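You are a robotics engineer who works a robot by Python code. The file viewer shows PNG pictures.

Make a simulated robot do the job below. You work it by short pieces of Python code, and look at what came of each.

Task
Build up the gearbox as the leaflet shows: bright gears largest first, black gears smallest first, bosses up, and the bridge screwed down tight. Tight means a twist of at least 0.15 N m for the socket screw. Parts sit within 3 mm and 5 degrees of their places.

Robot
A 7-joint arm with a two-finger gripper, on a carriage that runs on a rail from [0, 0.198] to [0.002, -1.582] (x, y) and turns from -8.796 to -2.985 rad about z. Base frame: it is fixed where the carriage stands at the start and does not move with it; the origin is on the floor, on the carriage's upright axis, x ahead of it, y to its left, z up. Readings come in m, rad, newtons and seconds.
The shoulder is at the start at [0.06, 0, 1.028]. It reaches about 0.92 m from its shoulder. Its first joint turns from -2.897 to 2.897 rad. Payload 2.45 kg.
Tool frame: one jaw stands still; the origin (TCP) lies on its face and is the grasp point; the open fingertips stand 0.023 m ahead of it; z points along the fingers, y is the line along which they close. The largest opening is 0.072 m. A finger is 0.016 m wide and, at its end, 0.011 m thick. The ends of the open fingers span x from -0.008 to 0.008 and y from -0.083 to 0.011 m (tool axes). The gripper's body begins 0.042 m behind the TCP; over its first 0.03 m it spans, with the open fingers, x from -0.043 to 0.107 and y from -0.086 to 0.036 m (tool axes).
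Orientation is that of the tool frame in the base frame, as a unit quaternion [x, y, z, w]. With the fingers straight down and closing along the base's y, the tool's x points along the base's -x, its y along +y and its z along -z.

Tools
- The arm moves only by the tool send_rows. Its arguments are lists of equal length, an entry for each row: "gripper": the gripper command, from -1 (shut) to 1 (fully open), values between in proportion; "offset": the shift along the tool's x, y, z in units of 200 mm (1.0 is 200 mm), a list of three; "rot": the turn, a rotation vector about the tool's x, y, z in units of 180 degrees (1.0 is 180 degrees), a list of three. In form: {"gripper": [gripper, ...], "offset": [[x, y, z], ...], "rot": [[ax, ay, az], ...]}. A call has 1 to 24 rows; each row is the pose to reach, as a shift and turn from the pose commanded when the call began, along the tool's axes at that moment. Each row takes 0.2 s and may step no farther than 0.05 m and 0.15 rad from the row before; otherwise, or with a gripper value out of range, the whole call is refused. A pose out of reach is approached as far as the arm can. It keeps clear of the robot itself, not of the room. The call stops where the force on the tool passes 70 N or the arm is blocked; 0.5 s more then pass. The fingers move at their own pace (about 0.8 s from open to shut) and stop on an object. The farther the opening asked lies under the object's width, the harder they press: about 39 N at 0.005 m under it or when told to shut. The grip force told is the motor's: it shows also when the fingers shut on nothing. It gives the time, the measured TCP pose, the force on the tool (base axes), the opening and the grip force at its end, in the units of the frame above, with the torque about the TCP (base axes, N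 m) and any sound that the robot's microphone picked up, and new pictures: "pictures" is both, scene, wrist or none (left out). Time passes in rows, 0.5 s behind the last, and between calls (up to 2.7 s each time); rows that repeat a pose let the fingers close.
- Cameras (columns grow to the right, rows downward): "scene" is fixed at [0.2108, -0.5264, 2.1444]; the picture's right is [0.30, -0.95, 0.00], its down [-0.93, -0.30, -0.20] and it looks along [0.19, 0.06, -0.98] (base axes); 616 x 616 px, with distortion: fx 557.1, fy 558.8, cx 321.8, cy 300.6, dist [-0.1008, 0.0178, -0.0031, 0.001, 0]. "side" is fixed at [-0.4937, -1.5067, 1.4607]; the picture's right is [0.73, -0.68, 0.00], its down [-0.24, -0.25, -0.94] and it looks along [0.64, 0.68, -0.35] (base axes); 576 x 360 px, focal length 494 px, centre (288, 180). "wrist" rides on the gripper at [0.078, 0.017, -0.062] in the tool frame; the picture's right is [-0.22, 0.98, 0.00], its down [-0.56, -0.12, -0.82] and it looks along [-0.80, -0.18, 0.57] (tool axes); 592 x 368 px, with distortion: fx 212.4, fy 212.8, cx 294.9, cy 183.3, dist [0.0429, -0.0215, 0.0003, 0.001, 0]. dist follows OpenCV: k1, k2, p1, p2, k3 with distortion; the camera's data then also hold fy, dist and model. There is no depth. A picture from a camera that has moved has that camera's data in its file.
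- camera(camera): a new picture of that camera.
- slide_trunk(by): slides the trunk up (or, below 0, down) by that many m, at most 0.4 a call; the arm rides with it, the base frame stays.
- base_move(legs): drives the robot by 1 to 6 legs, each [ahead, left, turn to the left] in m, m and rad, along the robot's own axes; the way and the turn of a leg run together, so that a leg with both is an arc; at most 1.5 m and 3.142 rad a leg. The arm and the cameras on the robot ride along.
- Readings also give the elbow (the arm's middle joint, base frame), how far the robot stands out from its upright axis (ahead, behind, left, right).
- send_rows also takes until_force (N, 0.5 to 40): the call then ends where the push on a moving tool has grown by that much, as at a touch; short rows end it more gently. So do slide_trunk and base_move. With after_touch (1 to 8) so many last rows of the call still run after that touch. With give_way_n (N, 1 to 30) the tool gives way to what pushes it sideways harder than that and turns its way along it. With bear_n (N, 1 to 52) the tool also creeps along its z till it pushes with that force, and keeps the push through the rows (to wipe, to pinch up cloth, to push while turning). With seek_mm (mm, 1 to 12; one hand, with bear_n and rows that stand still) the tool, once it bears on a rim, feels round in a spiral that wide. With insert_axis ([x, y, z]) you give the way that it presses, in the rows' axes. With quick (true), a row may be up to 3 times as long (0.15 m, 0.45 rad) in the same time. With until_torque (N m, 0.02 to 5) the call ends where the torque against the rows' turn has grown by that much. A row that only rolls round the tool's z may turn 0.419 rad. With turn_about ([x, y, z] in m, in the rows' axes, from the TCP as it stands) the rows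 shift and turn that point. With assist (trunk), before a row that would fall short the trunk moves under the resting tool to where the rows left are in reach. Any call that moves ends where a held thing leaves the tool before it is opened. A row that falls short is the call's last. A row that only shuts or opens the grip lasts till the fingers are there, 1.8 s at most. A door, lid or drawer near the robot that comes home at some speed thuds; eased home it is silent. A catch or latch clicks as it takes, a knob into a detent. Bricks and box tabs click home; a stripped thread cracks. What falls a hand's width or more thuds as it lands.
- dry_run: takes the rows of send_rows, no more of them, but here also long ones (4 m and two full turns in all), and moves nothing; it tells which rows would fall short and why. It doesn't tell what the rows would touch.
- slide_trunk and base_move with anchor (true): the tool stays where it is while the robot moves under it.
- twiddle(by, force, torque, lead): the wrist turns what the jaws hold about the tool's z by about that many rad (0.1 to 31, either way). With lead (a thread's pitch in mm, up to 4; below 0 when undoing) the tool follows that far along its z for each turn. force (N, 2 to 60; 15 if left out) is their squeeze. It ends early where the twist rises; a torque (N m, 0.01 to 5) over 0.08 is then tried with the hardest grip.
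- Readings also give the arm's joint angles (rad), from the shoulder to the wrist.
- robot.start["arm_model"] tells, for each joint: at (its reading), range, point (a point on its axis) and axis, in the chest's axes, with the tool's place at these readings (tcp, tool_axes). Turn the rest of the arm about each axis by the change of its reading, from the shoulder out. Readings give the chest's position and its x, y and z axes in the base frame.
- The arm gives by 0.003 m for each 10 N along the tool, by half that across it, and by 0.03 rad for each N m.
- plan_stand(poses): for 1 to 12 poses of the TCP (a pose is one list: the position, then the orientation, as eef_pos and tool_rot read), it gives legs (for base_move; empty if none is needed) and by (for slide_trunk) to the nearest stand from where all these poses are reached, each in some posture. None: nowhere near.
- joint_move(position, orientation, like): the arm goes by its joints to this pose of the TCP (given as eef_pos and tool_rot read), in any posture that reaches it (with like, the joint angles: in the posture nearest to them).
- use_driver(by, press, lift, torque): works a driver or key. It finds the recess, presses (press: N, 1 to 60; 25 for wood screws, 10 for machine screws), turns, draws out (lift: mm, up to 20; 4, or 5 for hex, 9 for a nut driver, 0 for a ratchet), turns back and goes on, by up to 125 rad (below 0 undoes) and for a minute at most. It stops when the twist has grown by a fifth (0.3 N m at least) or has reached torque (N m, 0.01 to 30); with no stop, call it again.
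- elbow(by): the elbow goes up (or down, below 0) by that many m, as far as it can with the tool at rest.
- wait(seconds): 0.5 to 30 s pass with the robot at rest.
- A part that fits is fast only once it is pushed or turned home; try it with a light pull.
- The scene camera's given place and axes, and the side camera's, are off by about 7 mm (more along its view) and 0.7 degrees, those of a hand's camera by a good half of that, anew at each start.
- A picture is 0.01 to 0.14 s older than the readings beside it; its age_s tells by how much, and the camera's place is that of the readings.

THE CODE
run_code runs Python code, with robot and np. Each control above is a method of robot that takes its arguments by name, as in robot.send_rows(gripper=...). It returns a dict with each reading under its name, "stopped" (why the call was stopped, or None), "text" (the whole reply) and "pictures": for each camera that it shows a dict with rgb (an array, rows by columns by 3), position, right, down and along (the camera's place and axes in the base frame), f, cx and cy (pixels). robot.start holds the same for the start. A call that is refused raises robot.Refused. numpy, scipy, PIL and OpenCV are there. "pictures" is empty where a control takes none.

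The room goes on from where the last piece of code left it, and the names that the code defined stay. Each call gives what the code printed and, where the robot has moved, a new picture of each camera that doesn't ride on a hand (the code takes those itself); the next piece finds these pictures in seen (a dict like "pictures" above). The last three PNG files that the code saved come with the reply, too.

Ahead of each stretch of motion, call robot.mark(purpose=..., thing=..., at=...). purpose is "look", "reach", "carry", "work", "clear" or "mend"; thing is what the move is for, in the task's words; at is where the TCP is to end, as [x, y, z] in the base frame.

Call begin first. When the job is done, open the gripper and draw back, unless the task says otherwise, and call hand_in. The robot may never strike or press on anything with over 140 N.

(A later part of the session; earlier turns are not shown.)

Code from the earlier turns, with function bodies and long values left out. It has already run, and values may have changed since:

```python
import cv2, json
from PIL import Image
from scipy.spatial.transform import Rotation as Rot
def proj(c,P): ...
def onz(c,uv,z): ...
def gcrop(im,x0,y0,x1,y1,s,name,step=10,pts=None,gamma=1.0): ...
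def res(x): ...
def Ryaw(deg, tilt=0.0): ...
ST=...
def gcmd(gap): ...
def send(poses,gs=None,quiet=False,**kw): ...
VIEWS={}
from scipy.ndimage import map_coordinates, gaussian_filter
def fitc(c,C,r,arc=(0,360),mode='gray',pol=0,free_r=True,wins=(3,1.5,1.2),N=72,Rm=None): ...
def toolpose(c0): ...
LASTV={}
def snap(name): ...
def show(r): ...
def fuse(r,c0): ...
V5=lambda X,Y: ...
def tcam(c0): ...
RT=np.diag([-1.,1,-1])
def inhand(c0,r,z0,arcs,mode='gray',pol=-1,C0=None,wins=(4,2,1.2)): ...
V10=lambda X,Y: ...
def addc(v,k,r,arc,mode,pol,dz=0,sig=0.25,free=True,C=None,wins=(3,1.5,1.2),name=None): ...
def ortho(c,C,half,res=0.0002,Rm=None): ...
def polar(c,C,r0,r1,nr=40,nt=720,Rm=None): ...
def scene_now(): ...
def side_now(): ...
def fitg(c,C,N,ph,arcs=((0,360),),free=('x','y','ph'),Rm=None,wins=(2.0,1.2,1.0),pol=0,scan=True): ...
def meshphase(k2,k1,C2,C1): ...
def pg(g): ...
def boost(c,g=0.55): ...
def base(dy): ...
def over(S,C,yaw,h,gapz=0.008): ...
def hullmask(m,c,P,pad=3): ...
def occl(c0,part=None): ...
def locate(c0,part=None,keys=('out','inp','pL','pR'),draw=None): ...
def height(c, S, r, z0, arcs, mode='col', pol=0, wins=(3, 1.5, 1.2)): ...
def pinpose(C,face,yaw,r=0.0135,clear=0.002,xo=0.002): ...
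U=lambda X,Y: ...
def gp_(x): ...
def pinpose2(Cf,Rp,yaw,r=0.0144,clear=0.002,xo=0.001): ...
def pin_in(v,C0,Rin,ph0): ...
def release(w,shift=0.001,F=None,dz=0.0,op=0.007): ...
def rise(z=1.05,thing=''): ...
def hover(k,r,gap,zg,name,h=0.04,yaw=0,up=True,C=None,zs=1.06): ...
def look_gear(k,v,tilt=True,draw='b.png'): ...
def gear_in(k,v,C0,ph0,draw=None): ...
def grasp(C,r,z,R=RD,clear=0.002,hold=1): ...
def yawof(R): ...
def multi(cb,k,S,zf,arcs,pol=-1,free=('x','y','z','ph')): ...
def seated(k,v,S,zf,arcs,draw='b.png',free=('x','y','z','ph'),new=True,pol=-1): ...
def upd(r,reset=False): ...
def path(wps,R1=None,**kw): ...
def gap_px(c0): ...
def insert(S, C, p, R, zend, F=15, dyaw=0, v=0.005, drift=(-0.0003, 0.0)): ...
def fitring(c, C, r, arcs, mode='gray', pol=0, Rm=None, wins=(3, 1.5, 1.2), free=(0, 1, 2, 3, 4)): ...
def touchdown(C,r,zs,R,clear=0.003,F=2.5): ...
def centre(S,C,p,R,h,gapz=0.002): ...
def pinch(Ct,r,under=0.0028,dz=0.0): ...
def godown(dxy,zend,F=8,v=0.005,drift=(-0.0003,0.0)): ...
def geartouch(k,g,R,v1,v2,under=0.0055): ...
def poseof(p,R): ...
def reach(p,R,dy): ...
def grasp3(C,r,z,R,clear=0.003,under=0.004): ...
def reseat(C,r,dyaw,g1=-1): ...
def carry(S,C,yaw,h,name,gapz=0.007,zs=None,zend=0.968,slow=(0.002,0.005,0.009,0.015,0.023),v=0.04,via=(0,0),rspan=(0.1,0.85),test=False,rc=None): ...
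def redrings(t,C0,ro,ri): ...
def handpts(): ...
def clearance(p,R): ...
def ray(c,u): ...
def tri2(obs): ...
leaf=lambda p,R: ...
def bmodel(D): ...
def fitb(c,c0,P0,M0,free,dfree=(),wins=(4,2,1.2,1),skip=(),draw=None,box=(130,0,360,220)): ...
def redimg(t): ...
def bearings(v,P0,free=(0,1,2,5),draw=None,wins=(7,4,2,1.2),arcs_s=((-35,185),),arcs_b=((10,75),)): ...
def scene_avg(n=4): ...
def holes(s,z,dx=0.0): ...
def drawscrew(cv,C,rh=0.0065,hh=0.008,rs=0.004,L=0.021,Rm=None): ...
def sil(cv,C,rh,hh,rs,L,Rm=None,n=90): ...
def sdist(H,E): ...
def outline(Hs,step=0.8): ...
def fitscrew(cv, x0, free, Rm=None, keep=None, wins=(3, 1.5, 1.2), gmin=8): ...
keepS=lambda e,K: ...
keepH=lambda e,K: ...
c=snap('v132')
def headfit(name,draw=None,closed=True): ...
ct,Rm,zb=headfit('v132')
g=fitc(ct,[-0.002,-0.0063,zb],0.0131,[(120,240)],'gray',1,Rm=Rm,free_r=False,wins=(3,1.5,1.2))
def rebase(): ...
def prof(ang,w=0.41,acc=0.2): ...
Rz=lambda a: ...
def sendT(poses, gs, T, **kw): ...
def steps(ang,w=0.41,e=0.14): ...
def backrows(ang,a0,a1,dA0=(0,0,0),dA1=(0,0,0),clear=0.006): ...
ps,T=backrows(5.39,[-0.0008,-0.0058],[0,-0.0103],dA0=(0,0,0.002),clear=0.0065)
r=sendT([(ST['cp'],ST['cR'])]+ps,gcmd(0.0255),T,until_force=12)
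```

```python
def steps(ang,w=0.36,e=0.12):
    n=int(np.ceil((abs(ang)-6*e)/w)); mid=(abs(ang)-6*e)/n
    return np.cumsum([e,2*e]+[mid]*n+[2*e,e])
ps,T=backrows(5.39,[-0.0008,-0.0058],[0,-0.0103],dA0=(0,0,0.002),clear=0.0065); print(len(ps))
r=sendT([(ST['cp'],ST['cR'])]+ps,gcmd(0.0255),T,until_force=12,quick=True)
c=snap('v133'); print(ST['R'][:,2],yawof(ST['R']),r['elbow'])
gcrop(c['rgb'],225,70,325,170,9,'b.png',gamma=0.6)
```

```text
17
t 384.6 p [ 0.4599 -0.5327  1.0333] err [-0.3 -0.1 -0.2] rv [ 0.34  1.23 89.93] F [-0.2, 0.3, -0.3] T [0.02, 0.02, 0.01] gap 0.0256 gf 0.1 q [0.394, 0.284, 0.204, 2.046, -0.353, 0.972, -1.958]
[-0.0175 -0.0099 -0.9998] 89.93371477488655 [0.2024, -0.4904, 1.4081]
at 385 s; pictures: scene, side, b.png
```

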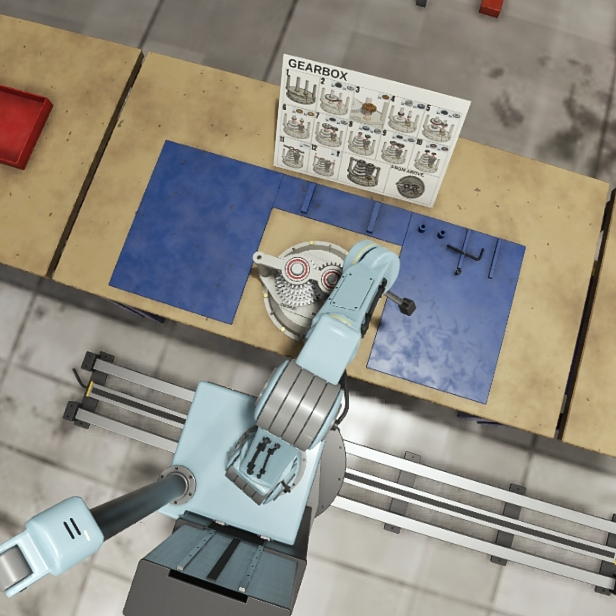

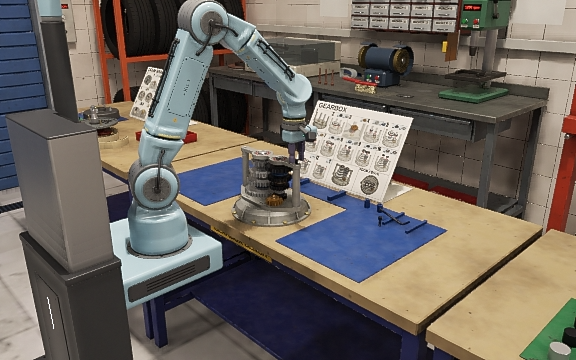

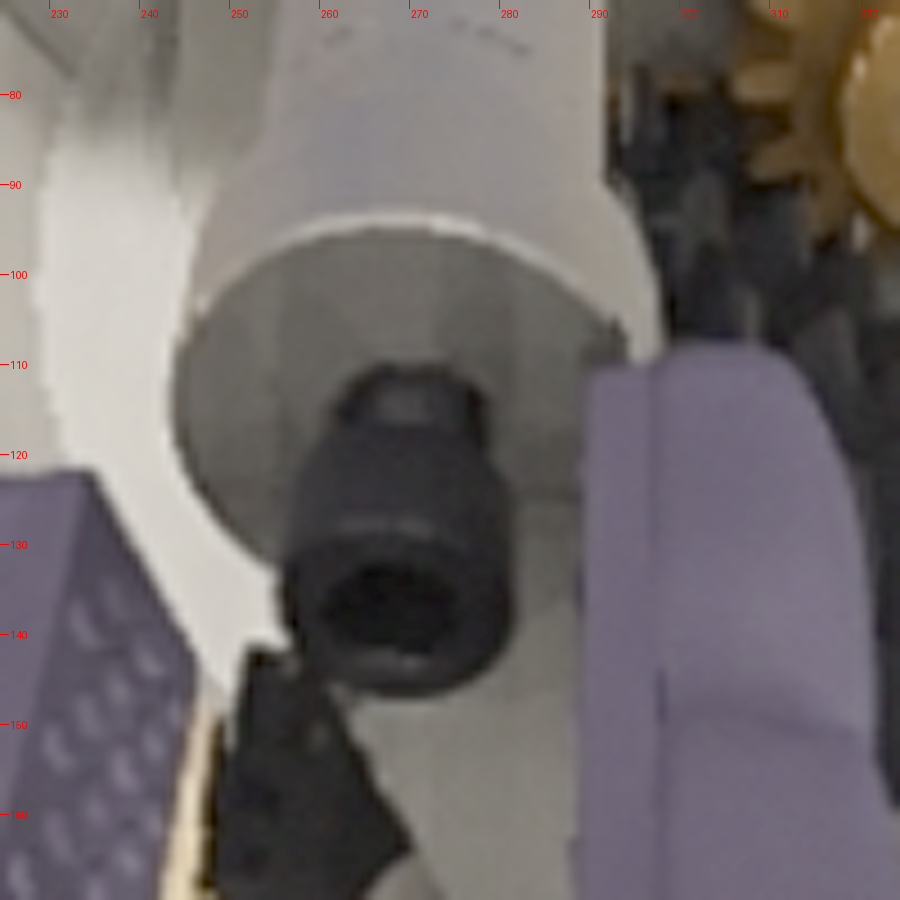

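```python
def measure(name,y0=-0.0105,zt0=None,draw='b.png',H=None):
    ct,Rm,zb=headfit(name)
    g=fitc(ct,[-0.0008,y0,zb],0.0131,[(115,245)],'gray',1,Rm=Rm,free_r=False,wins=(3,1.5,1.2))
    zt=zb-0.014 if zt0 is None else zt0; o_=[]
    for dz in (-0.001,0,0.001):
        xx,rms,e,o=fitscrew(ct,[g['C'][0]-dz,g['C'][1],zt+dz,0.0063,0.008,0.004,0.0196,0,0],[0,1],Rm=Rm,keep=lambda e,K:(K==0)&(e[:,0]<287)); 
        rel=Rm.T@(xx[:3]-g['C']); o_.append(rel); print('  head',(xx[:3]*1000).round(2),'rel',(rel*1000).round(2),round(rms,2),len(e))
    o_=np.array(o_); h=np.interp(0,o_[np.argsort(o_[:,0]),0],o_[np.argsort(o_[:,0]),2])
    print('end disc',(g['C']*1000).round(2),round(g['rms'],2),g['n'],'head top over bridge',round(h*1000,2))
    if draw: gcrop(ct['rgb'],235,80,315,160,11,draw,pts=np.vstack([g['fit'],drawscrew(ct,g['C']+Rm[:,2]*h,0.0063,0.008,0.004,h-0.008,Rm=Rm)]),gamma=0.55)
    return g['C'],h,Rm
Cd,h,Rm=measure('v133',y0=-0.012)
```

```text
head [  0.22 -11.76  16.26] rel [-0.37 -0.08 15.01] 0.17 85
  head [ -0.71 -12.12  17.26] rel [ 0.55 -0.42 14.  ] 0.18 80
  head [ -1.7  -12.47  18.26] rel [ 1.52 -0.75 12.98] 0.19 82
end disc [ -0.3  -11.94  31.26] 0.09 22 head top over bridge 14.6
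at 385 s; pictures: b.png
```

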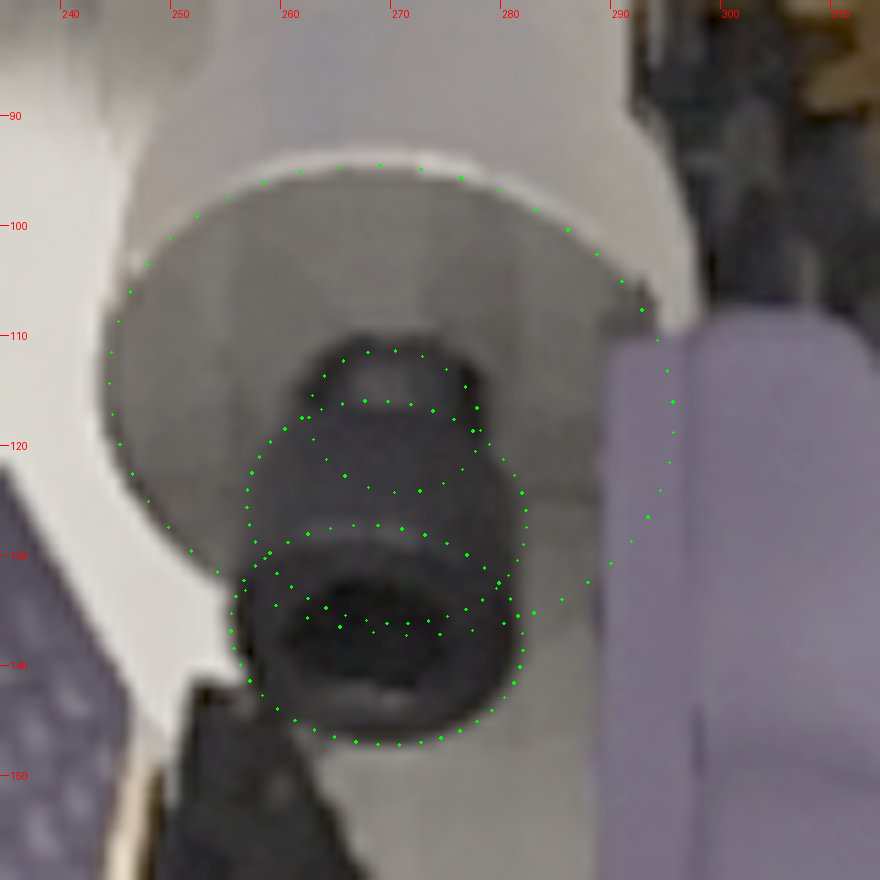

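```python
rebase()
RG=0.0059; GC=gcmd(0.0128-0.0033); GO=gcmd(0.0235)
A=ST['p']+ST['R']@np.array([-0.0002,-0.0113,0.020]); R=Ryaw(90); p=A-R@np.array([0,-RG,0.020]); print(A,p)
robot.mark(purpose='work',thing='socket screw',at=[float(v) for v in p])
r=send([(p,R),(p,R)],[ST['g'],GC]); assert not r['stopped']
def fwdrows(ang,dA=(0,0,0),w=0.3,e=0.1,pitch=0.00125):
    R0=ST['cR']; T=np.array([0,-RG,0]); A=ST['cp']+R0@T; ps=[]
    for a in steps(ang,w,e):
        R=R0@Rz(a); ps.append((A+np.array(dA)*a/ang-[0,0,pitch*a/(2*np.pi)]-R@T,R))
    return ps,T
F=np.array(r['contact_force'])
if np.hypot(F[0],F[1])<8:
    ps,T=fwdrows(4.7); print(len(ps))
    r=sendT(ps,GC,T,quick=True,until_torque=0.2)
c=snap('v134'); print(ST['R'][:,2],yawof(ST['R']),r['elbow'])
Cd,h,Rm=measure('v134',y0=-0.0066)
```

```text
[ 0.4709 -0.5327  1.0131] [ 0.465  -0.5327  1.0331]
t 385.4 p [ 0.4644 -0.5341  1.0332] err [-0.6 -1.4  0.1] rv [-0.   -0.15 89.9 ] F [2.9, 0.6, -0.5] T [-0.03, -0.02, -0.01] gap 0.0121 gf 21.2 q [0.407, 0.288, 0.209, 2.039, -0.328, 0.956, -1.97]
18
t 389.4 p [ 0.4709 -0.5394  1.0325] err [-0.1 -0.8  0.4] rv [   0.04    0.02 -179.68] F [0.3, -3.8, 0.1] T [-0.03, 0.03, 0.03] gap 0.0116 gf 16.0 q [-0.438, 0.414, -0.862, 2.014, 0.122, 1.04, 2.229]
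[ 0.0004  0.0002 -1.    ] -179.67938062952098 [0.2387, -0.3856, 1.3907]
  head [ 0.3  -6.12 15.55] rel [-1.7   0.24 15.  ] 0.07 31
  head [-0.48 -6.48 16.55] rel [-0.92 -0.12 14.  ] 0.1 29
  head [-1.35 -6.86 17.55] rel [-0.05 -0.51 13.  ] 0.08 30
end disc [-1.41 -6.35 30.55] 0.18 24 head top over bridge 13.0
at 389 s; pictures: scene, side, b.png
```

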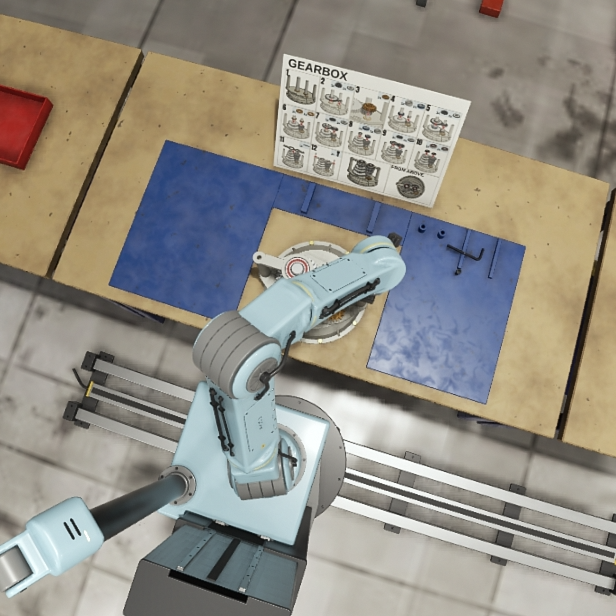

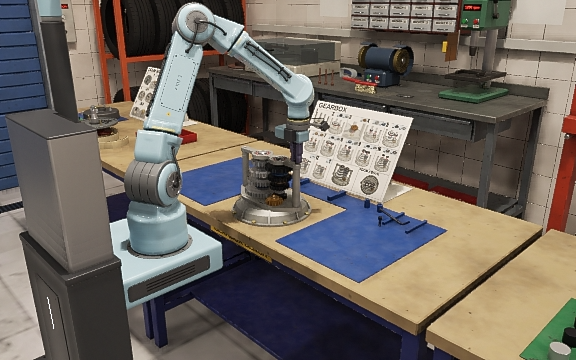

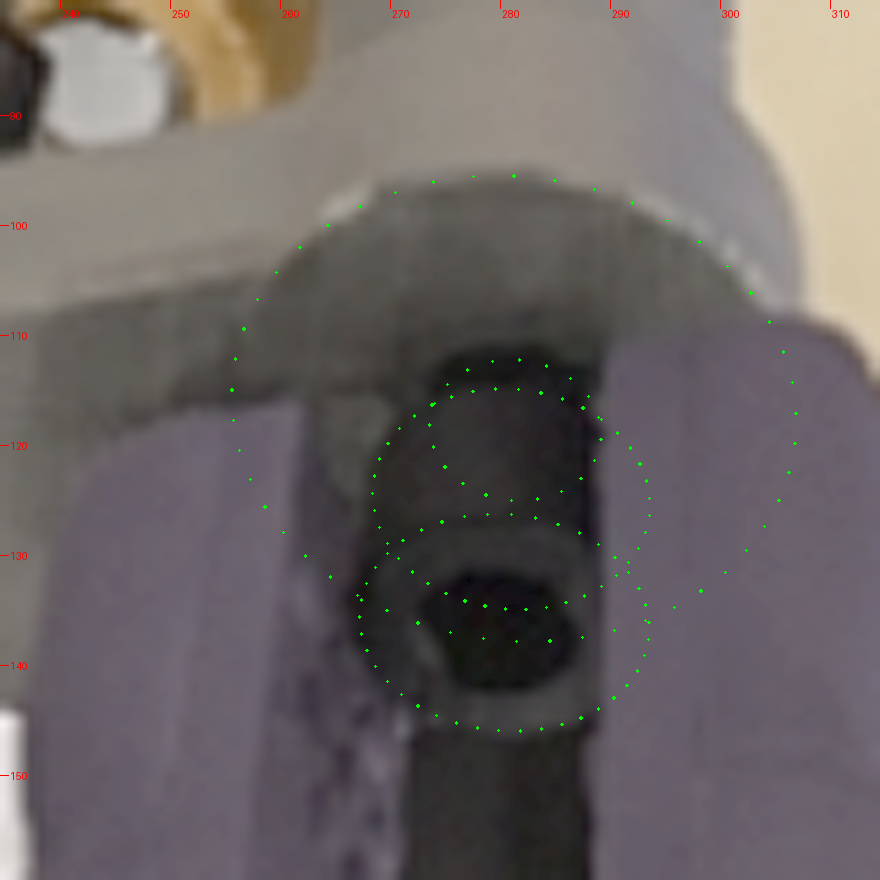

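```python
import contextlib, io
def cycle(ang=4.7,dA1=(0,0,0),dAf=(0,0,0),up=0.0002,tq=0.2,w=0.3,g=None,fang=None):
    g=GC if g is None else g
    ps,T=backrows(ang,[0,-RG],[0,-RG],dA0=(0,0,up),dA1=dA1,clear=0.0055)
    r=sendT([(ST['cp'],ST['cR'])]+ps+[ps[-1]],[GO]*(len(ps)+1)+[g],T,quick=True)
    F=np.array(r['contact_force']); assert not r['stopped'] and np.linalg.norm(F)<9 and 0.0105<r['finger_gap']<0.0135
    ps,T=fwdrows(fang or ang,dAf,w=w)
    return sendT(ps,g,T,quick=True,until_torque=tq)
for k in range(4):
    r=cycle(dA1=(0.0008,0.0005,0) if k else (0.0003,0,0),dAf=(-0.0008,-0.0005,0))
    c=snap('v135_%d'%k)
    with contextlib.redirect_stdout(io.StringIO()): Cd,h,Rm=measure('v135_%d'%k,y0=-0.0066,zt0=0.0175)
    print('   disc',(Cd*1000).round(2),'head top',round(h*1000,2))
    if r['stopped']: break
```

```text
t 393.9 p [ 0.465  -0.5324  1.032 ] err [-0.2  0.3 -0.3] rv [ 0.17 -0.   89.84] F [-3.5, 2.3, -0.2] T [0.01, 0.02, -0.03] gap 0.0115 gf 20.3 q [0.408, 0.295, 0.216, 2.035, -0.337, 0.963, -1.969]
t 397.8 p [ 0.4698 -0.5395  1.0311] err [-0.6 -0.4 -0.3] rv [  -0.16   -0.01 -179.58] F [-2.2, 1.1, -0.1] T [-0.01, 0.01, 0.06] gap 0.0115 gf 20.0 q [-0.412, 0.405, -0.826, 2.016, 0.106, 1.028, 2.246]
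   disc [-0.57 -6.56 29.12] head top 12.03
t 402.5 p [ 0.4644 -0.5324  1.0318] err [-0.9  0.3  0.2] rv [-0.08 -0.07 89.64] F [0.2, 0.4, 1.0] T [0.0, 0.04, 0.02] gap 0.0115 gf 20.5 q [0.419, 0.291, 0.23, 2.042, -0.34, 0.948, -1.946]
t 406.5 p [ 0.4697 -0.5387  1.0308] err [-0.7  0.4  0.2] rv [   0.21   -0.08 -179.67] F [-1.0, -2.9, -0.3] T [-0.07, 0.11, 0.02] gap 0.0115 gf 20.7 q [-0.428, 0.407, -0.845, 2.019, 0.119, 1.028, 2.234]
   disc [-0.5  -6.36 28.83] head top 10.85
t 410.8 p [ 0.4643 -0.5326  1.0313] err [-1.   0.1  0.5] rv [-0.01 -0.11 89.63] F [-2.0, -0.5, 0.3] T [0.0, -0.01, 0.03] gap 0.0115 gf 19.0 q [0.412, 0.293, 0.22, 2.039, -0.335, 0.956, -1.958]
t 414.8 p [ 0.4695 -0.5395  1.0303] err [-0.9 -0.4  0.4] rv [   0.01    0.03 -179.8 ] F [1.6, 0.8, 3.0] T [0.02, 0.02, 0.01] gap 0.0115 gf 19.4 q [-0.414, 0.407, -0.829, 2.016, 0.11, 1.031, 2.244]
   disc [-0.57 -6.46 28.35] head top 9.85
t 419.1 p [ 0.4639 -0.5325  1.0306] err [-1.4  0.2  0.5] rv [ 0.07 -0.06 89.71] F [0.5, 0.4, 0.1] T [0.03, -0.03, 0.04] gap 0.0115 gf 19.9 q [0.424, 0.295, 0.237, 2.04, -0.344, 0.953, -1.953]
t 423.1 p [ 0.4691 -0.5391  1.0302] err [-1.3  0.   1. ] rv [  -0.17    0.23 -179.52] F [-1.4, -0.8, 0.0] T [0.0, 0.03, 0.03] gap 0.0115 gf 20.0 q [-0.391, 0.4, -0.799, 2.018, 0.099, 1.026, 2.248]
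   disc [-0.61 -6.52 28.2 ] head top 10.1
at 423 s; pictures: scene, side, b.png
```

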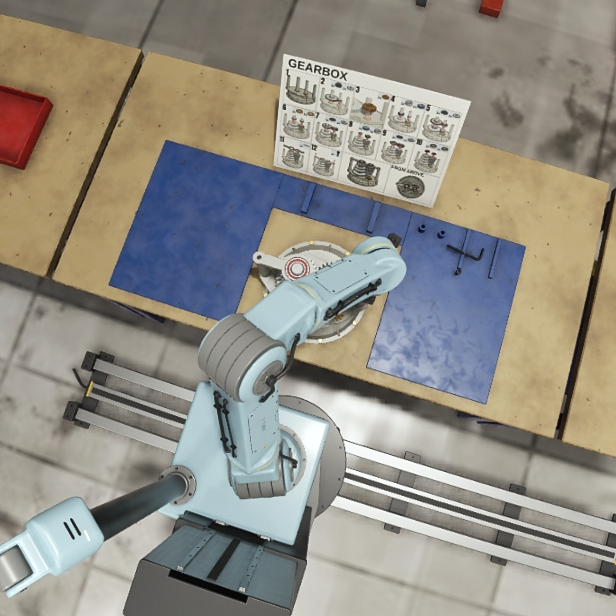

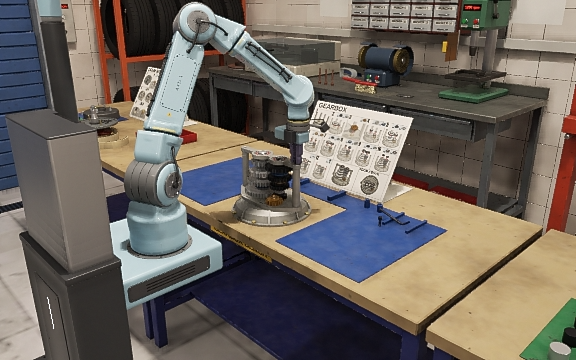

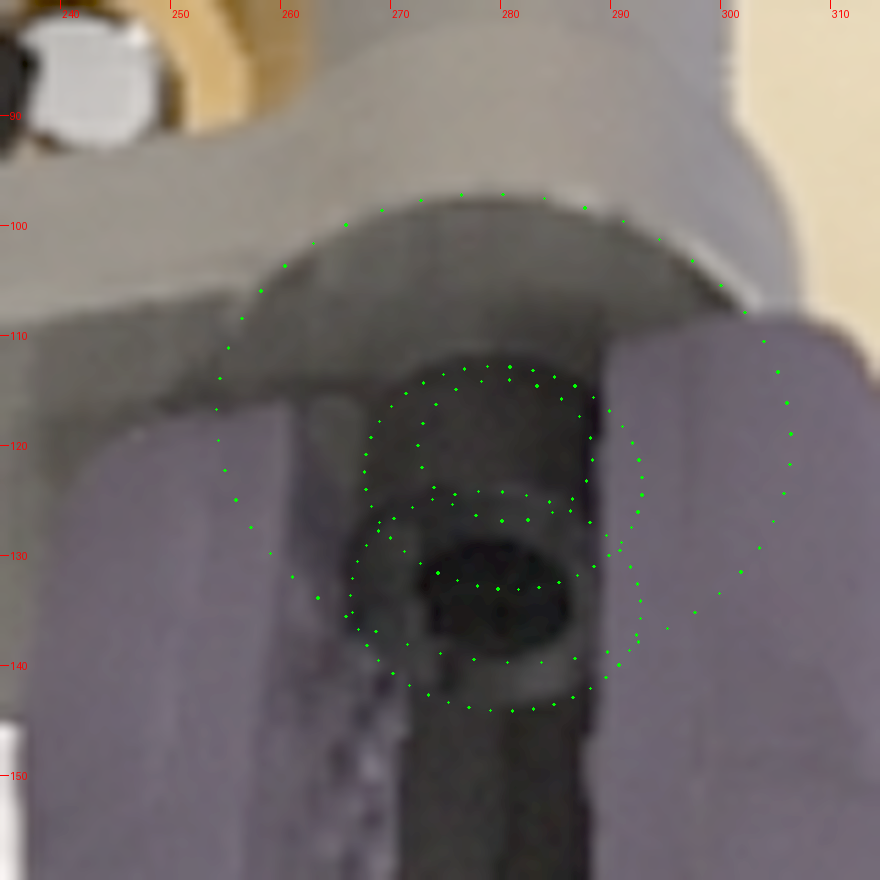

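```python
for k in range(2):
    r=cycle(dA1=(0.0008,0.0005,0),dAf=(-0.0008,-0.0005,0),up=(-0.0008,0.0)[k],tq=0.15,w=(0.3,0.2)[k],fang=(4.7,4.0)[k])
    c=snap('v136_%d'%k)
    with contextlib.redirect_stdout(io.StringIO()): Cd,h,Rm=measure('v136_%d'%k,y0=-0.0066,zt0=0.019)
    print('   disc',(Cd*1000).round(2),'head top',round(h*1000,2))
    if r['stopped'] or abs(r['torque'][2])>0.12: break
print(r['text'])
```

```text
t 427.5 p [ 0.4642 -0.5325  1.0273] err [-1.1  0.2 -1.1] rv [ 0.14 -0.09 89.74] F [-3.0, 0.5, -1.1] T [0.01, -0.07, 0.01] gap 0.0115 gf 20.5 q [0.442, 0.3, 0.257, 2.044, -0.349, 0.944, -1.936]
t 431.5 p [ 0.4701 -0.5395  1.0276] err [-0.4 -0.5  0.2] rv [  -0.15    0.11 -179.61] F [-2.6, -1.2, 0.1] T [0.02, 0.02, 0.02] gap 0.0115 gf 20.6 q [-0.389, 0.403, -0.794, 2.019, 0.101, 1.016, 2.258]
   disc [-0.56 -6.37 25.61] head top 5.73
t 435.8 p [ 0.4646 -0.534   1.0272] err [-0.6 -1.3 -0.3] rv [ 0.12  0.   89.74] F [-2.4, -0.3, -0.1] T [0.0, 0.0, 0.0] gap 0.0115 gf 19.5 q [0.449, 0.302, 0.264, 2.042, -0.356, 0.946, -1.936]
t 441.5 p [ 0.4732 -0.5386  1.0269] err [-1.  -0.9  0.2] rv [  -0.      0.03 -139.43] F [0.3, -2.3, 3.5] T [0.06, 0.04, 0.07] gap 0.0117 gf 17.4 q [-0.248, 0.363, -0.6, 2.012, 0.01, 0.983, 1.672]
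   disc [ 0.78 -6.71 24.89] head top 6.89
time_s: 441.5
eef_pos: [0.4736, -0.5386, 1.0268]
tool_rot: [0.938, 0.347, 0.0, 0.001]
contact_force: [0.3, -2.3, 3.5]
torque: [0.06, 0.04, 0.07]
finger_gap: 0.0117
grip_force: 17.4
joint angles: [-0.248, 0.363, -0.6, 2.012, 0.01, 0.983, 1.672]
elbow: [0.2404, -0.4199, 1.3971]
joints allow a turn about the tool's z of: [3.316, -5.585]
trunk travel left (down, up): [-0.512, 0.078]
robot x, y, heading: [-0.0029, -0.4439, 0.005]
stands out: [0.572, 0.228, 0.85, 1.351]
chest position: [0.0008, -0.442, 1.0278]
chest axes: [[1.0, 0.0052, 0.0], [-0.0052, 1.0, 0.0002], [0.0, -0.0002, 1.0]]
at 442 s; pictures: scene, side, b.png
```

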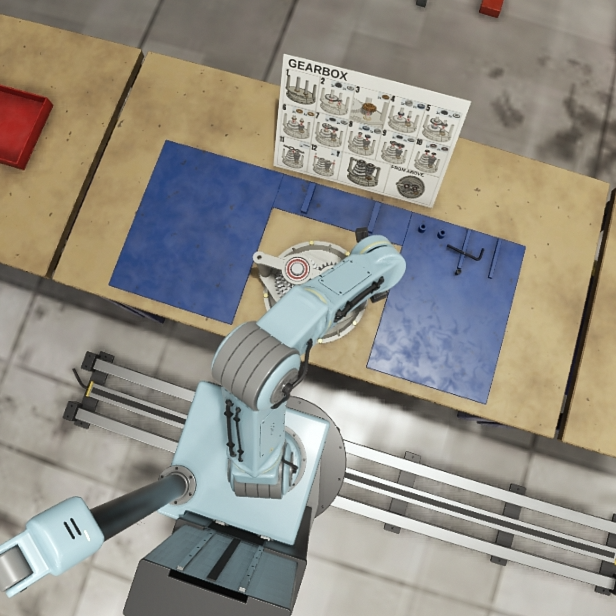

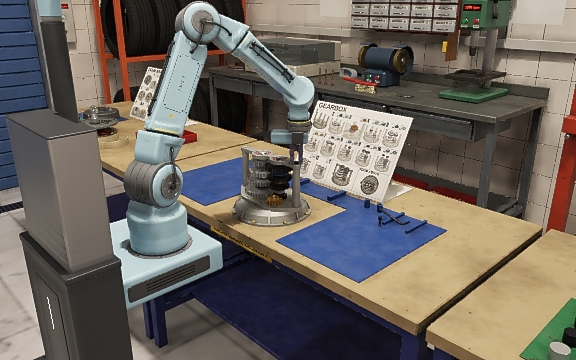

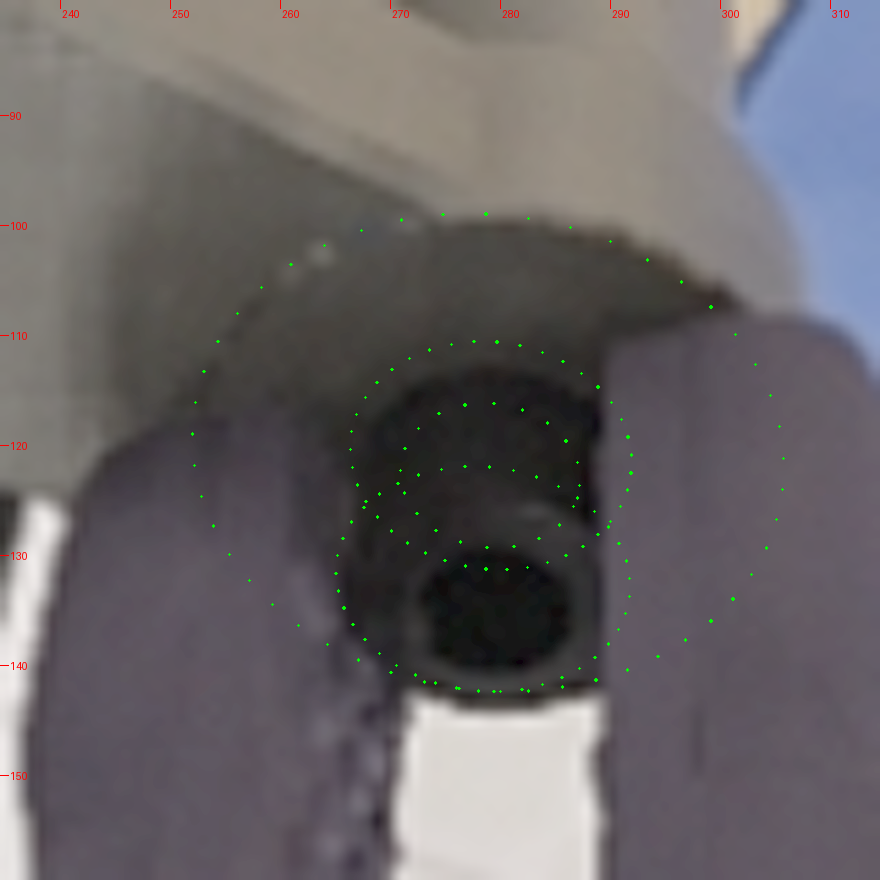

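```python
def meanFT(n=3):
    F=[];T=[]
    for i in range(n):
        r=robot.wait(seconds=0.5); F.append(r['contact_force']); T.append(r['torque'])
    upd(r); F=np.mean(F,0); T=np.mean(T,0); a=ST['R']@np.array([0,-RG,0.02])
    print('p',ST['p'],'F',F.round(2),'T',T.round(3),'about screw',(T-np.cross(a,F)).round(3),'gap',r['finger_gap'],r['grip_force']); return F,T
meanFT(2)
c=snap('v137')
ims=[]
for n in ('v134','v135_0','v135_1','v135_2','v135_3','v136_0','v137'):
    ims.append(np.array(gcrop(VIEWS[n]['rgb'],258,90,298,152,6,None,gamma=0.45)))
Image.fromarray(np.hstack(ims)).save('a.png')
ct=tcam(VIEWS['v137']); gcrop(ct['rgb'],245,90,315,152,14,'b.png',gamma=0.45)
sd=side_now(); u=proj(sd,[0.4714,-0.5349,1.005])[0]; gcrop(sd['rgb'],u[0]-25,u[1]-22,u[0]+25,u[1]+18,18,'c.png')
```

```text
p [ 0.4731 -0.5387  1.0273] F [ 1.15 -2.2   2.3 ] T [0.    0.05  0.025] about screw [0.034 0.064 0.022] gap 0.0117 17.5
at 443 s; pictures: scene, side, a.png, b.png, c.png
```

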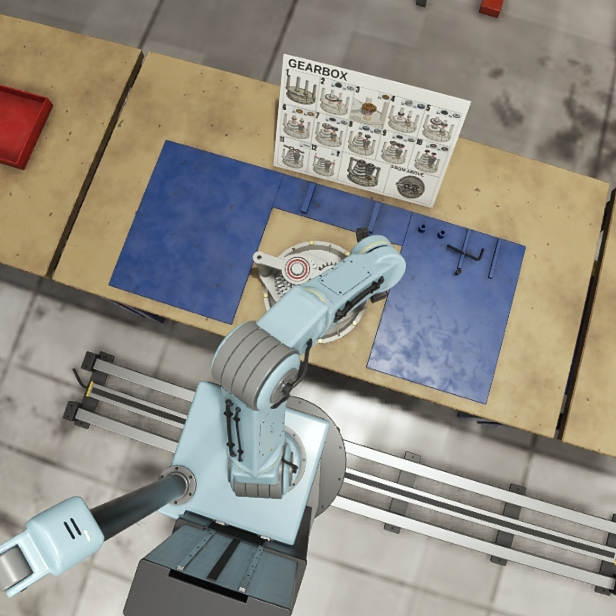

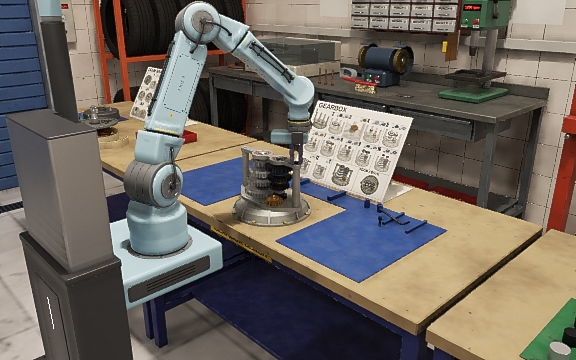

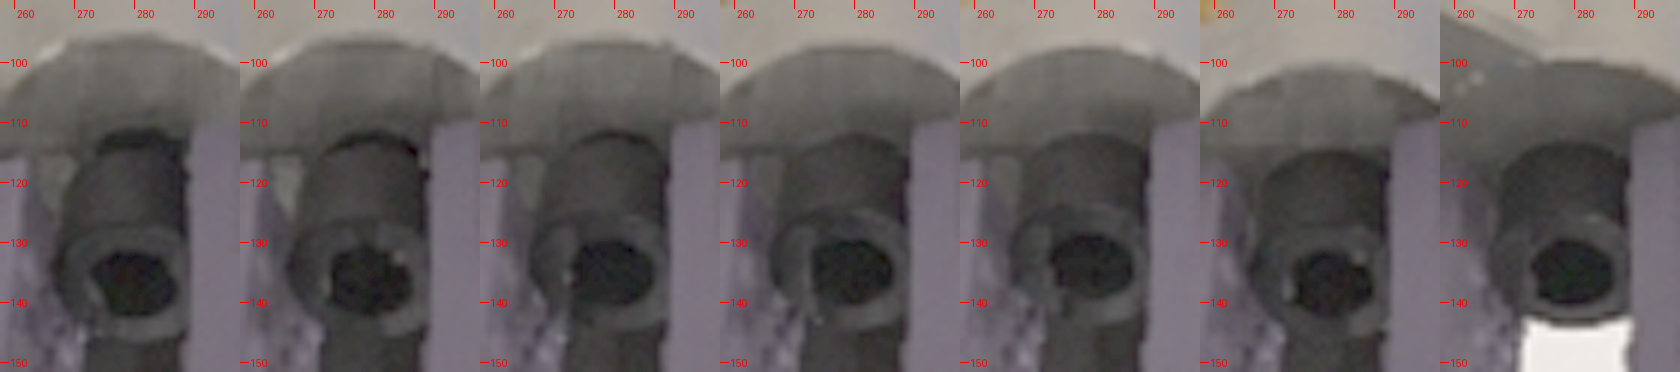

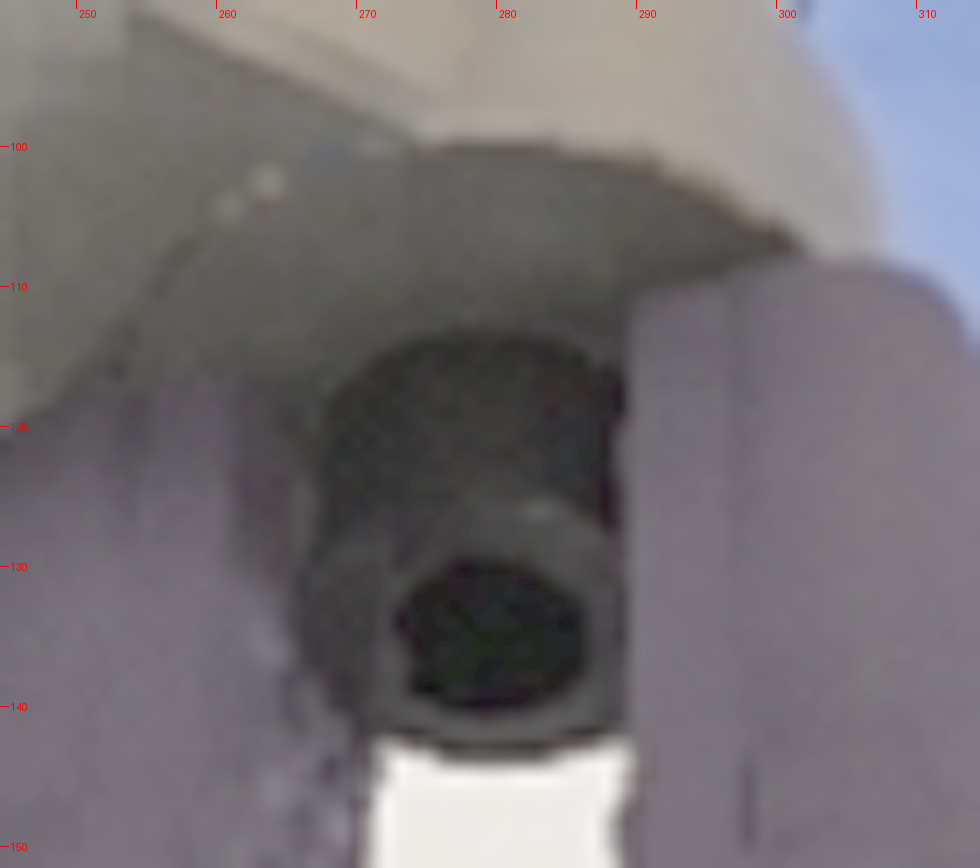

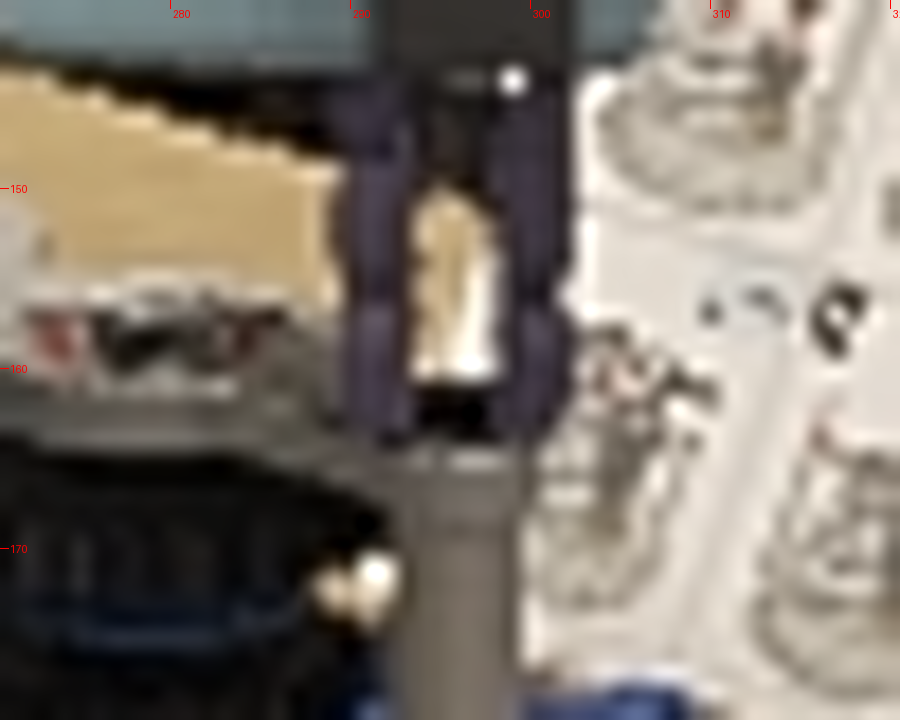

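```python
def gapof(name,rows_disc,rows_head,col=279.5):
    ct,Rm,zb=headfit(name); g=cv2.GaussianBlur(ct['rgb'].astype(float).mean(-1)[:,int(col)-1:int(col)+3].mean(1)[:,None],(1,1),0)[:,0]
    def edge(r0):
        s=np.arange(r0-2,r0+2.01,0.05); v=map_coordinates(g,[s+0.5],order=3)-map_coordinates(g,[s-0.5],order=3); return s[v.argmin()]
    a,b=edge(rows_disc),edge(rows_head)
    P=onz(ct,np.array([[col,a]]),zb)[0]; xc=P[0]-0.0131
    o,d=ray(ct,np.array([col,b])); t=(xc+0.0063-o[0])/d[0]; z=(o+d*t)[2]
    print(name,round(a,2),round(b,2),'axis x',round(xc*1000,2),'head bottom tool z',round(z*1000,2),'gap',round((zb-z)*1000,2),'zb',round(zb*1000,1))
for n,a,b in (('v135_2',97,112.5),('v135_3',97.3,111.8),('v136_0',100.7,114.5),('v136_1',99.8,112.7),('v137',99.8,112.7)): gapof(n,a,b)
```

```text
v135_2 97.1 111.6 axis x -1.04 head bottom tool z 27.44 gap 0.91 zb 28.3
v135_3 97.3 111.6 axis x -1.04 head bottom tool z 27.44 gap 0.76 zb 28.2
v136_0 99.75 114.3 axis x -0.57 head bottom tool z 24.77 gap 0.85 zb 25.6
v136_1 99.35 112.65 axis x 0.09 head bottom tool z 25.08 gap -0.19 zb 24.9
v137 99.4 112.9 axis x -0.21 head bottom tool z 25.31 gap 0.01 zb 25.3
at 443 s; pictures: none, as the robot has not moved
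```

```python
def tighten(ang,tq=0.25,step=0.065,dz=0.0003):
    R0=ST['cR']; T=np.array([0,-RG+0.0002,0]); A=ST['cp']+R0@T; n=min(23,int(np.ceil(ang/step))); ps=[(ST['cp'],R0)]
    for k in range(1,n+1):
        R=R0@Rz(ang*k/n); ps.append((A+[0,0,dz*min(1,k/3)]-R@T,R))
    y0=yawof(ST['R']); r=sendT(ps,-1.0,T,until_torque=tq); print('turned',round((y0-yawof(ST['R']))%360,1),'deg'); return r
robot.mark(purpose='work',thing='socket screw',at=[0.468,-0.538,1.0275])
r=tighten(1.35); print(r['text'])
c=snap('v138'); gcrop(c['rgb'],245,90,315,152,14,'b.png',gamma=0.45)
```

```text
t 450.3 p [ 0.467  -0.5381  1.0274] err [-0.2 -0.2  0.5] rv [ -0.11  -0.15 143.34] F [0.2, 1.4, 0.1] T [0.01, 0.04, 0.14] gap 0.0117 gf 38.9 q [-0.522, 0.459, -0.988, 2.033, 0.213, 1.058, 2.761]
turned 77.2 deg
time_s: 450.3
eef_pos: [0.468, -0.5389, 1.0272]
tool_rot: [0.949, -0.314, 0.0, -0.002]
contact_force: [0.2, 1.4, 0.1]
torque: [0.01, 0.04, 0.14]
finger_gap: 0.0117
grip_force: 38.9
joint angles: [-0.522, 0.459, -0.988, 2.033, 0.213, 1.058, 2.761]
elbow: [0.2487, -0.3697, 1.3816]
joints allow a turn about the tool's z of: [1.92, -6.283]
trunk travel left (down, up): [-0.512, 0.078]
robot x, y, heading: [-0.0029, -0.4439, 0.005]
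stands out: [0.543, 0.228, 0.85, 1.351]
chest position: [0.0009, -0.4417, 1.0278]
chest axes: [[1.0, 0.0052, 0.0], [-0.0052, 1.0, -0.0001], [0.0, 0.0001, 1.0]]
at 450 s; pictures: scene, side, b.png
```

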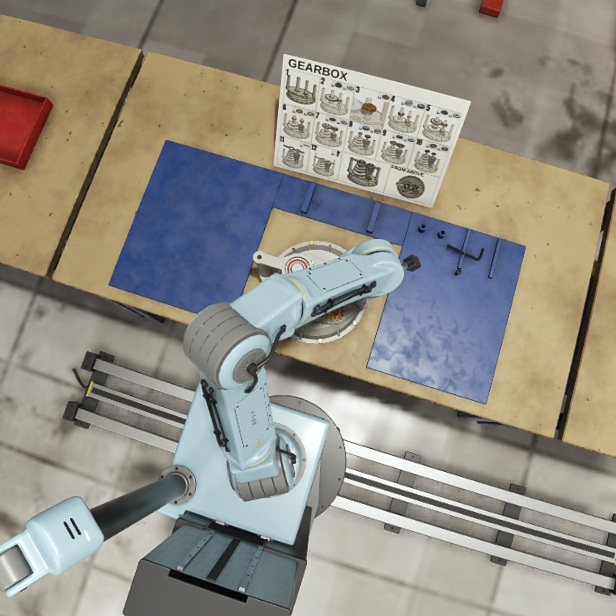

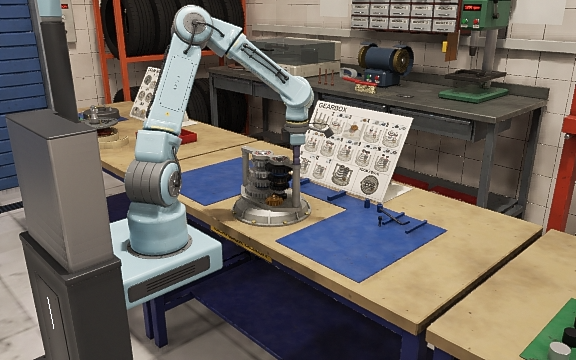

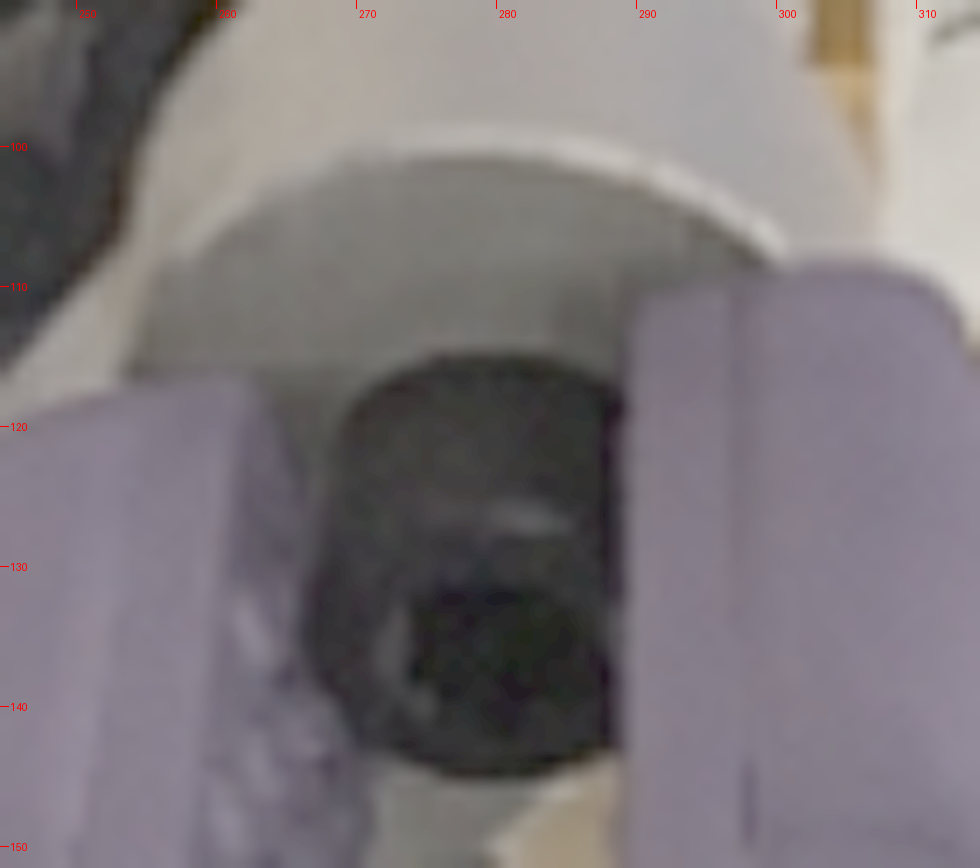

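```python
for i in range(4):
    r=robot.wait(seconds=0.5); print(r['time_s'],r['contact_force'],r['torque'])
print(r['text'])
upd(r)
def avgview(name,n=8):
    c=dict(LASTV['c']); c['rgb']=np.mean([robot.camera(camera='wrist')['pictures']['wrist']['rgb'] for _ in range(n)],0).round().astype(np.uint8); VIEWS[name]=c; return c
avgview('v139')
def socket(name,zt=0.0175):
    ct=tcam(VIEWS[name]); g=ct['rgb'].astype(float).mean(-1); sub=cv2.GaussianBlur(g,(0,0),2.5)[126:146,268:286]; iy,ix=np.unravel_index(sub.argmin(),sub.shape)
    C=onz(ct,np.array([[268+ix,126+iy]],float),zt)[0]; o=ortho(ct,C,0.008,0.00005,Rm=RT).astype(float).mean(-1)
    lo,hi=np.percentile(o,2),np.percentile(o[80:240,80:240],97)*1.15; return (np.clip((o-lo)/(hi-lo),0,1)*255).astype(np.uint8)
L=[socket(n) for n in ('v134','v135_0','v135_1','v135_2','v135_3','v136_0','v137','v139')]
Image.fromarray(np.vstack([np.hstack(L[:4]),np.hstack(L[4:])])).save('a.png')
```

```text
450.8 [-0.5, 1.3, 0.5] [0.03, 0.03, 0.05]
451.3 [-0.2, 0.7, 0.7] [0.07, 0.02, 0.01]
451.8 [-0.2, 1.3, 0.3] [0.16, 0.01, 0.04]
452.3 [-0.9, 1.2, -0.1] [0.07, -0.03, 0.0]
time_s: 452.3
eef_pos: [0.468, -0.5389, 1.0272]
tool_rot: [0.949, -0.315, 0.0, -0.002]
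contact_force: [-0.9, 1.2, -0.1]
mean force: [0.13, 0.63, 0.41]
torque: [0.07, -0.03, 0.0]
finger_gap: 0.0117
grip_force: 39.0
joint angles: [-0.522, 0.461, -0.988, 2.033, 0.215, 1.058, 2.763]
elbow: [0.2487, -0.3697, 1.3816]
trunk travel left (down, up): [-0.512, 0.078]
robot x, y, heading: [-0.0029, -0.4439, 0.005]
stands out: [0.542, 0.228, 0.85, 1.351]
chest position: [0.0008, -0.4418, 1.0278]
chest axes: [[1.0, 0.0053, 0.0], [-0.0053, 1.0, -0.0001], [0.0, 0.0001, 1.0]]
at 452 s; pictures: scene, side, a.png
```

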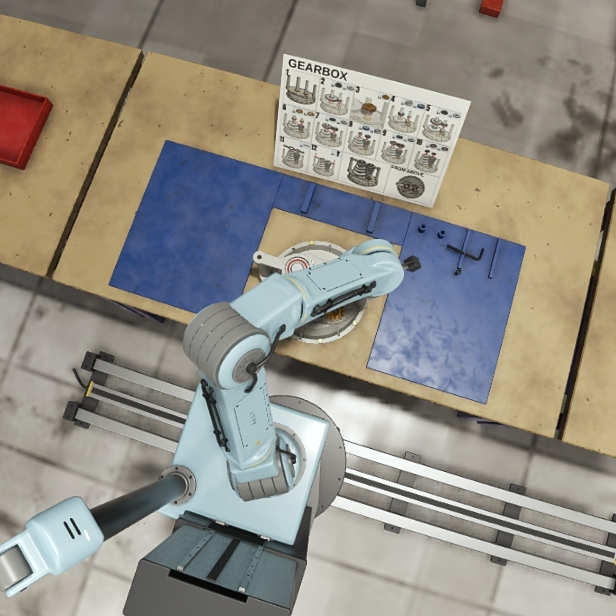

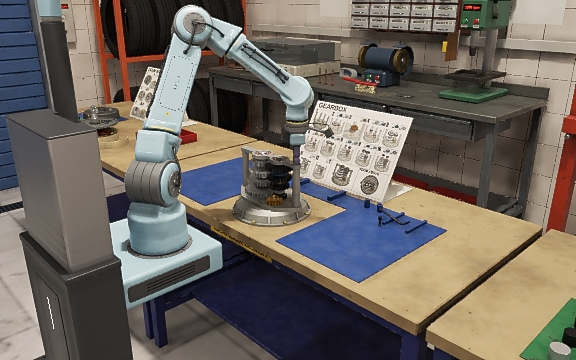

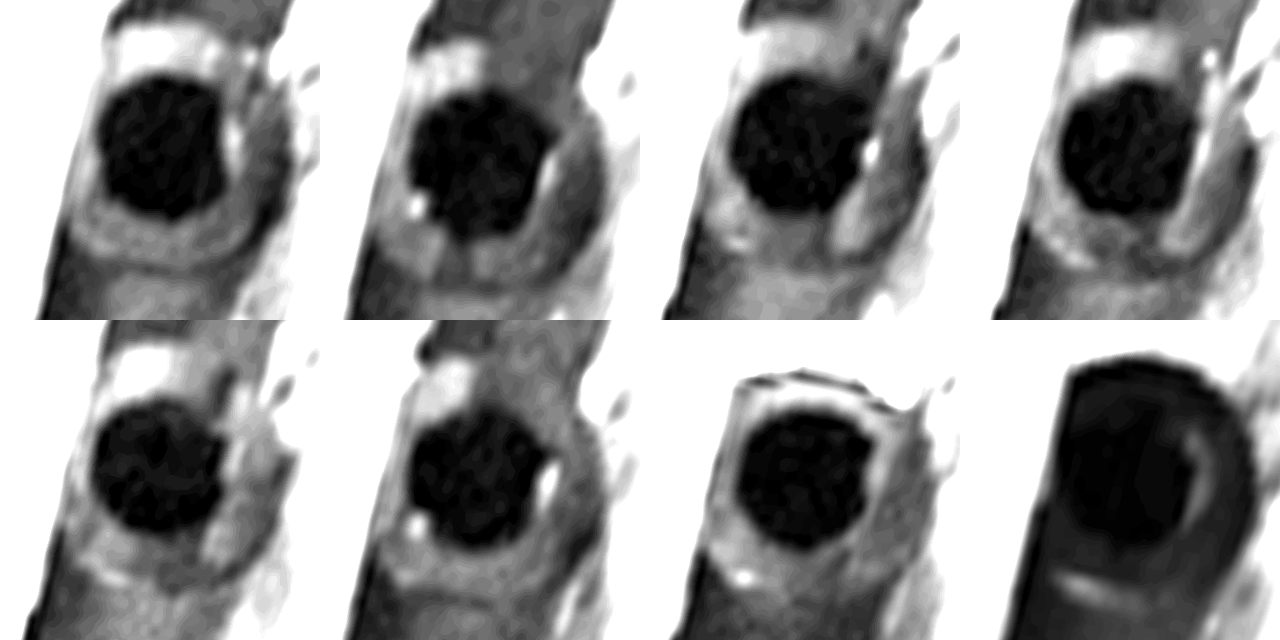

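```python
def twist(ang,tq,n=10):
    R0=ST['cR']; T=np.array([0,-RG+0.0002,0]); A=ST['cp']+R0@T; ps=[]
    for k in range(1,n+1):
        R=R0@Rz(ang*k/n); ps.append((A-R@T,R))
    y0=yawof(ST['R']); r=sendT(ps,-1.0,T,until_torque=tq); print('turned',round((y0-yawof(ST['R'])+180)%360-180,1),'deg'); return r
r=twist(0.35,0.17,n=8); print(r['text'])
```

```text
t 456.2 p [ 0.4655 -0.5359  1.027 ] err [-0.5 -0.4  0.3] rv [ -0.22  -0.37 124.48] F [0.0, 0.6, -0.6] T [0.02, 0.07, -0.08] gap 0.011 gf 39.4 q [-0.695, 0.646, -1.311, 2.042, 0.405, 1.229, 2.793]
   > stopped in row 8: the torque grew by the amount asked; the commanded pose is now the measured one
turned 18.9 deg
time_s: 456.2
eef_pos: [0.4668, -0.5362, 1.0266]
tool_rot: [0.885, -0.465, 0.002, -0.003]
contact_force: [0.0, 0.6, -0.6]
torque: [0.02, 0.07, -0.08]
finger_gap: 0.011
grip_force: 39.4
joint angles: [-0.695, 0.646, -1.311, 2.042, 0.405, 1.229, 2.793]
elbow: [0.2773, -0.3071, 1.3447]
joints allow a turn about the tool's z of: [1.745, -6.283]
trunk travel left (down, up): [-0.512, 0.078]
robot x, y, heading: [-0.0029, -0.4439, 0.005]
stands out: [0.541, 0.228, 0.85, 1.351]
chest position: [0.0009, -0.4418, 1.0279]
chest axes: [[1.0, 0.0052, -0.0001], [-0.0052, 1.0, -0.0001], [0.0001, 0.0001, 1.0]]
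stopped in row 8: the torque grew by the amount asked; the commanded pose is now the measured one
at 456 s; pictures: scene, side
```

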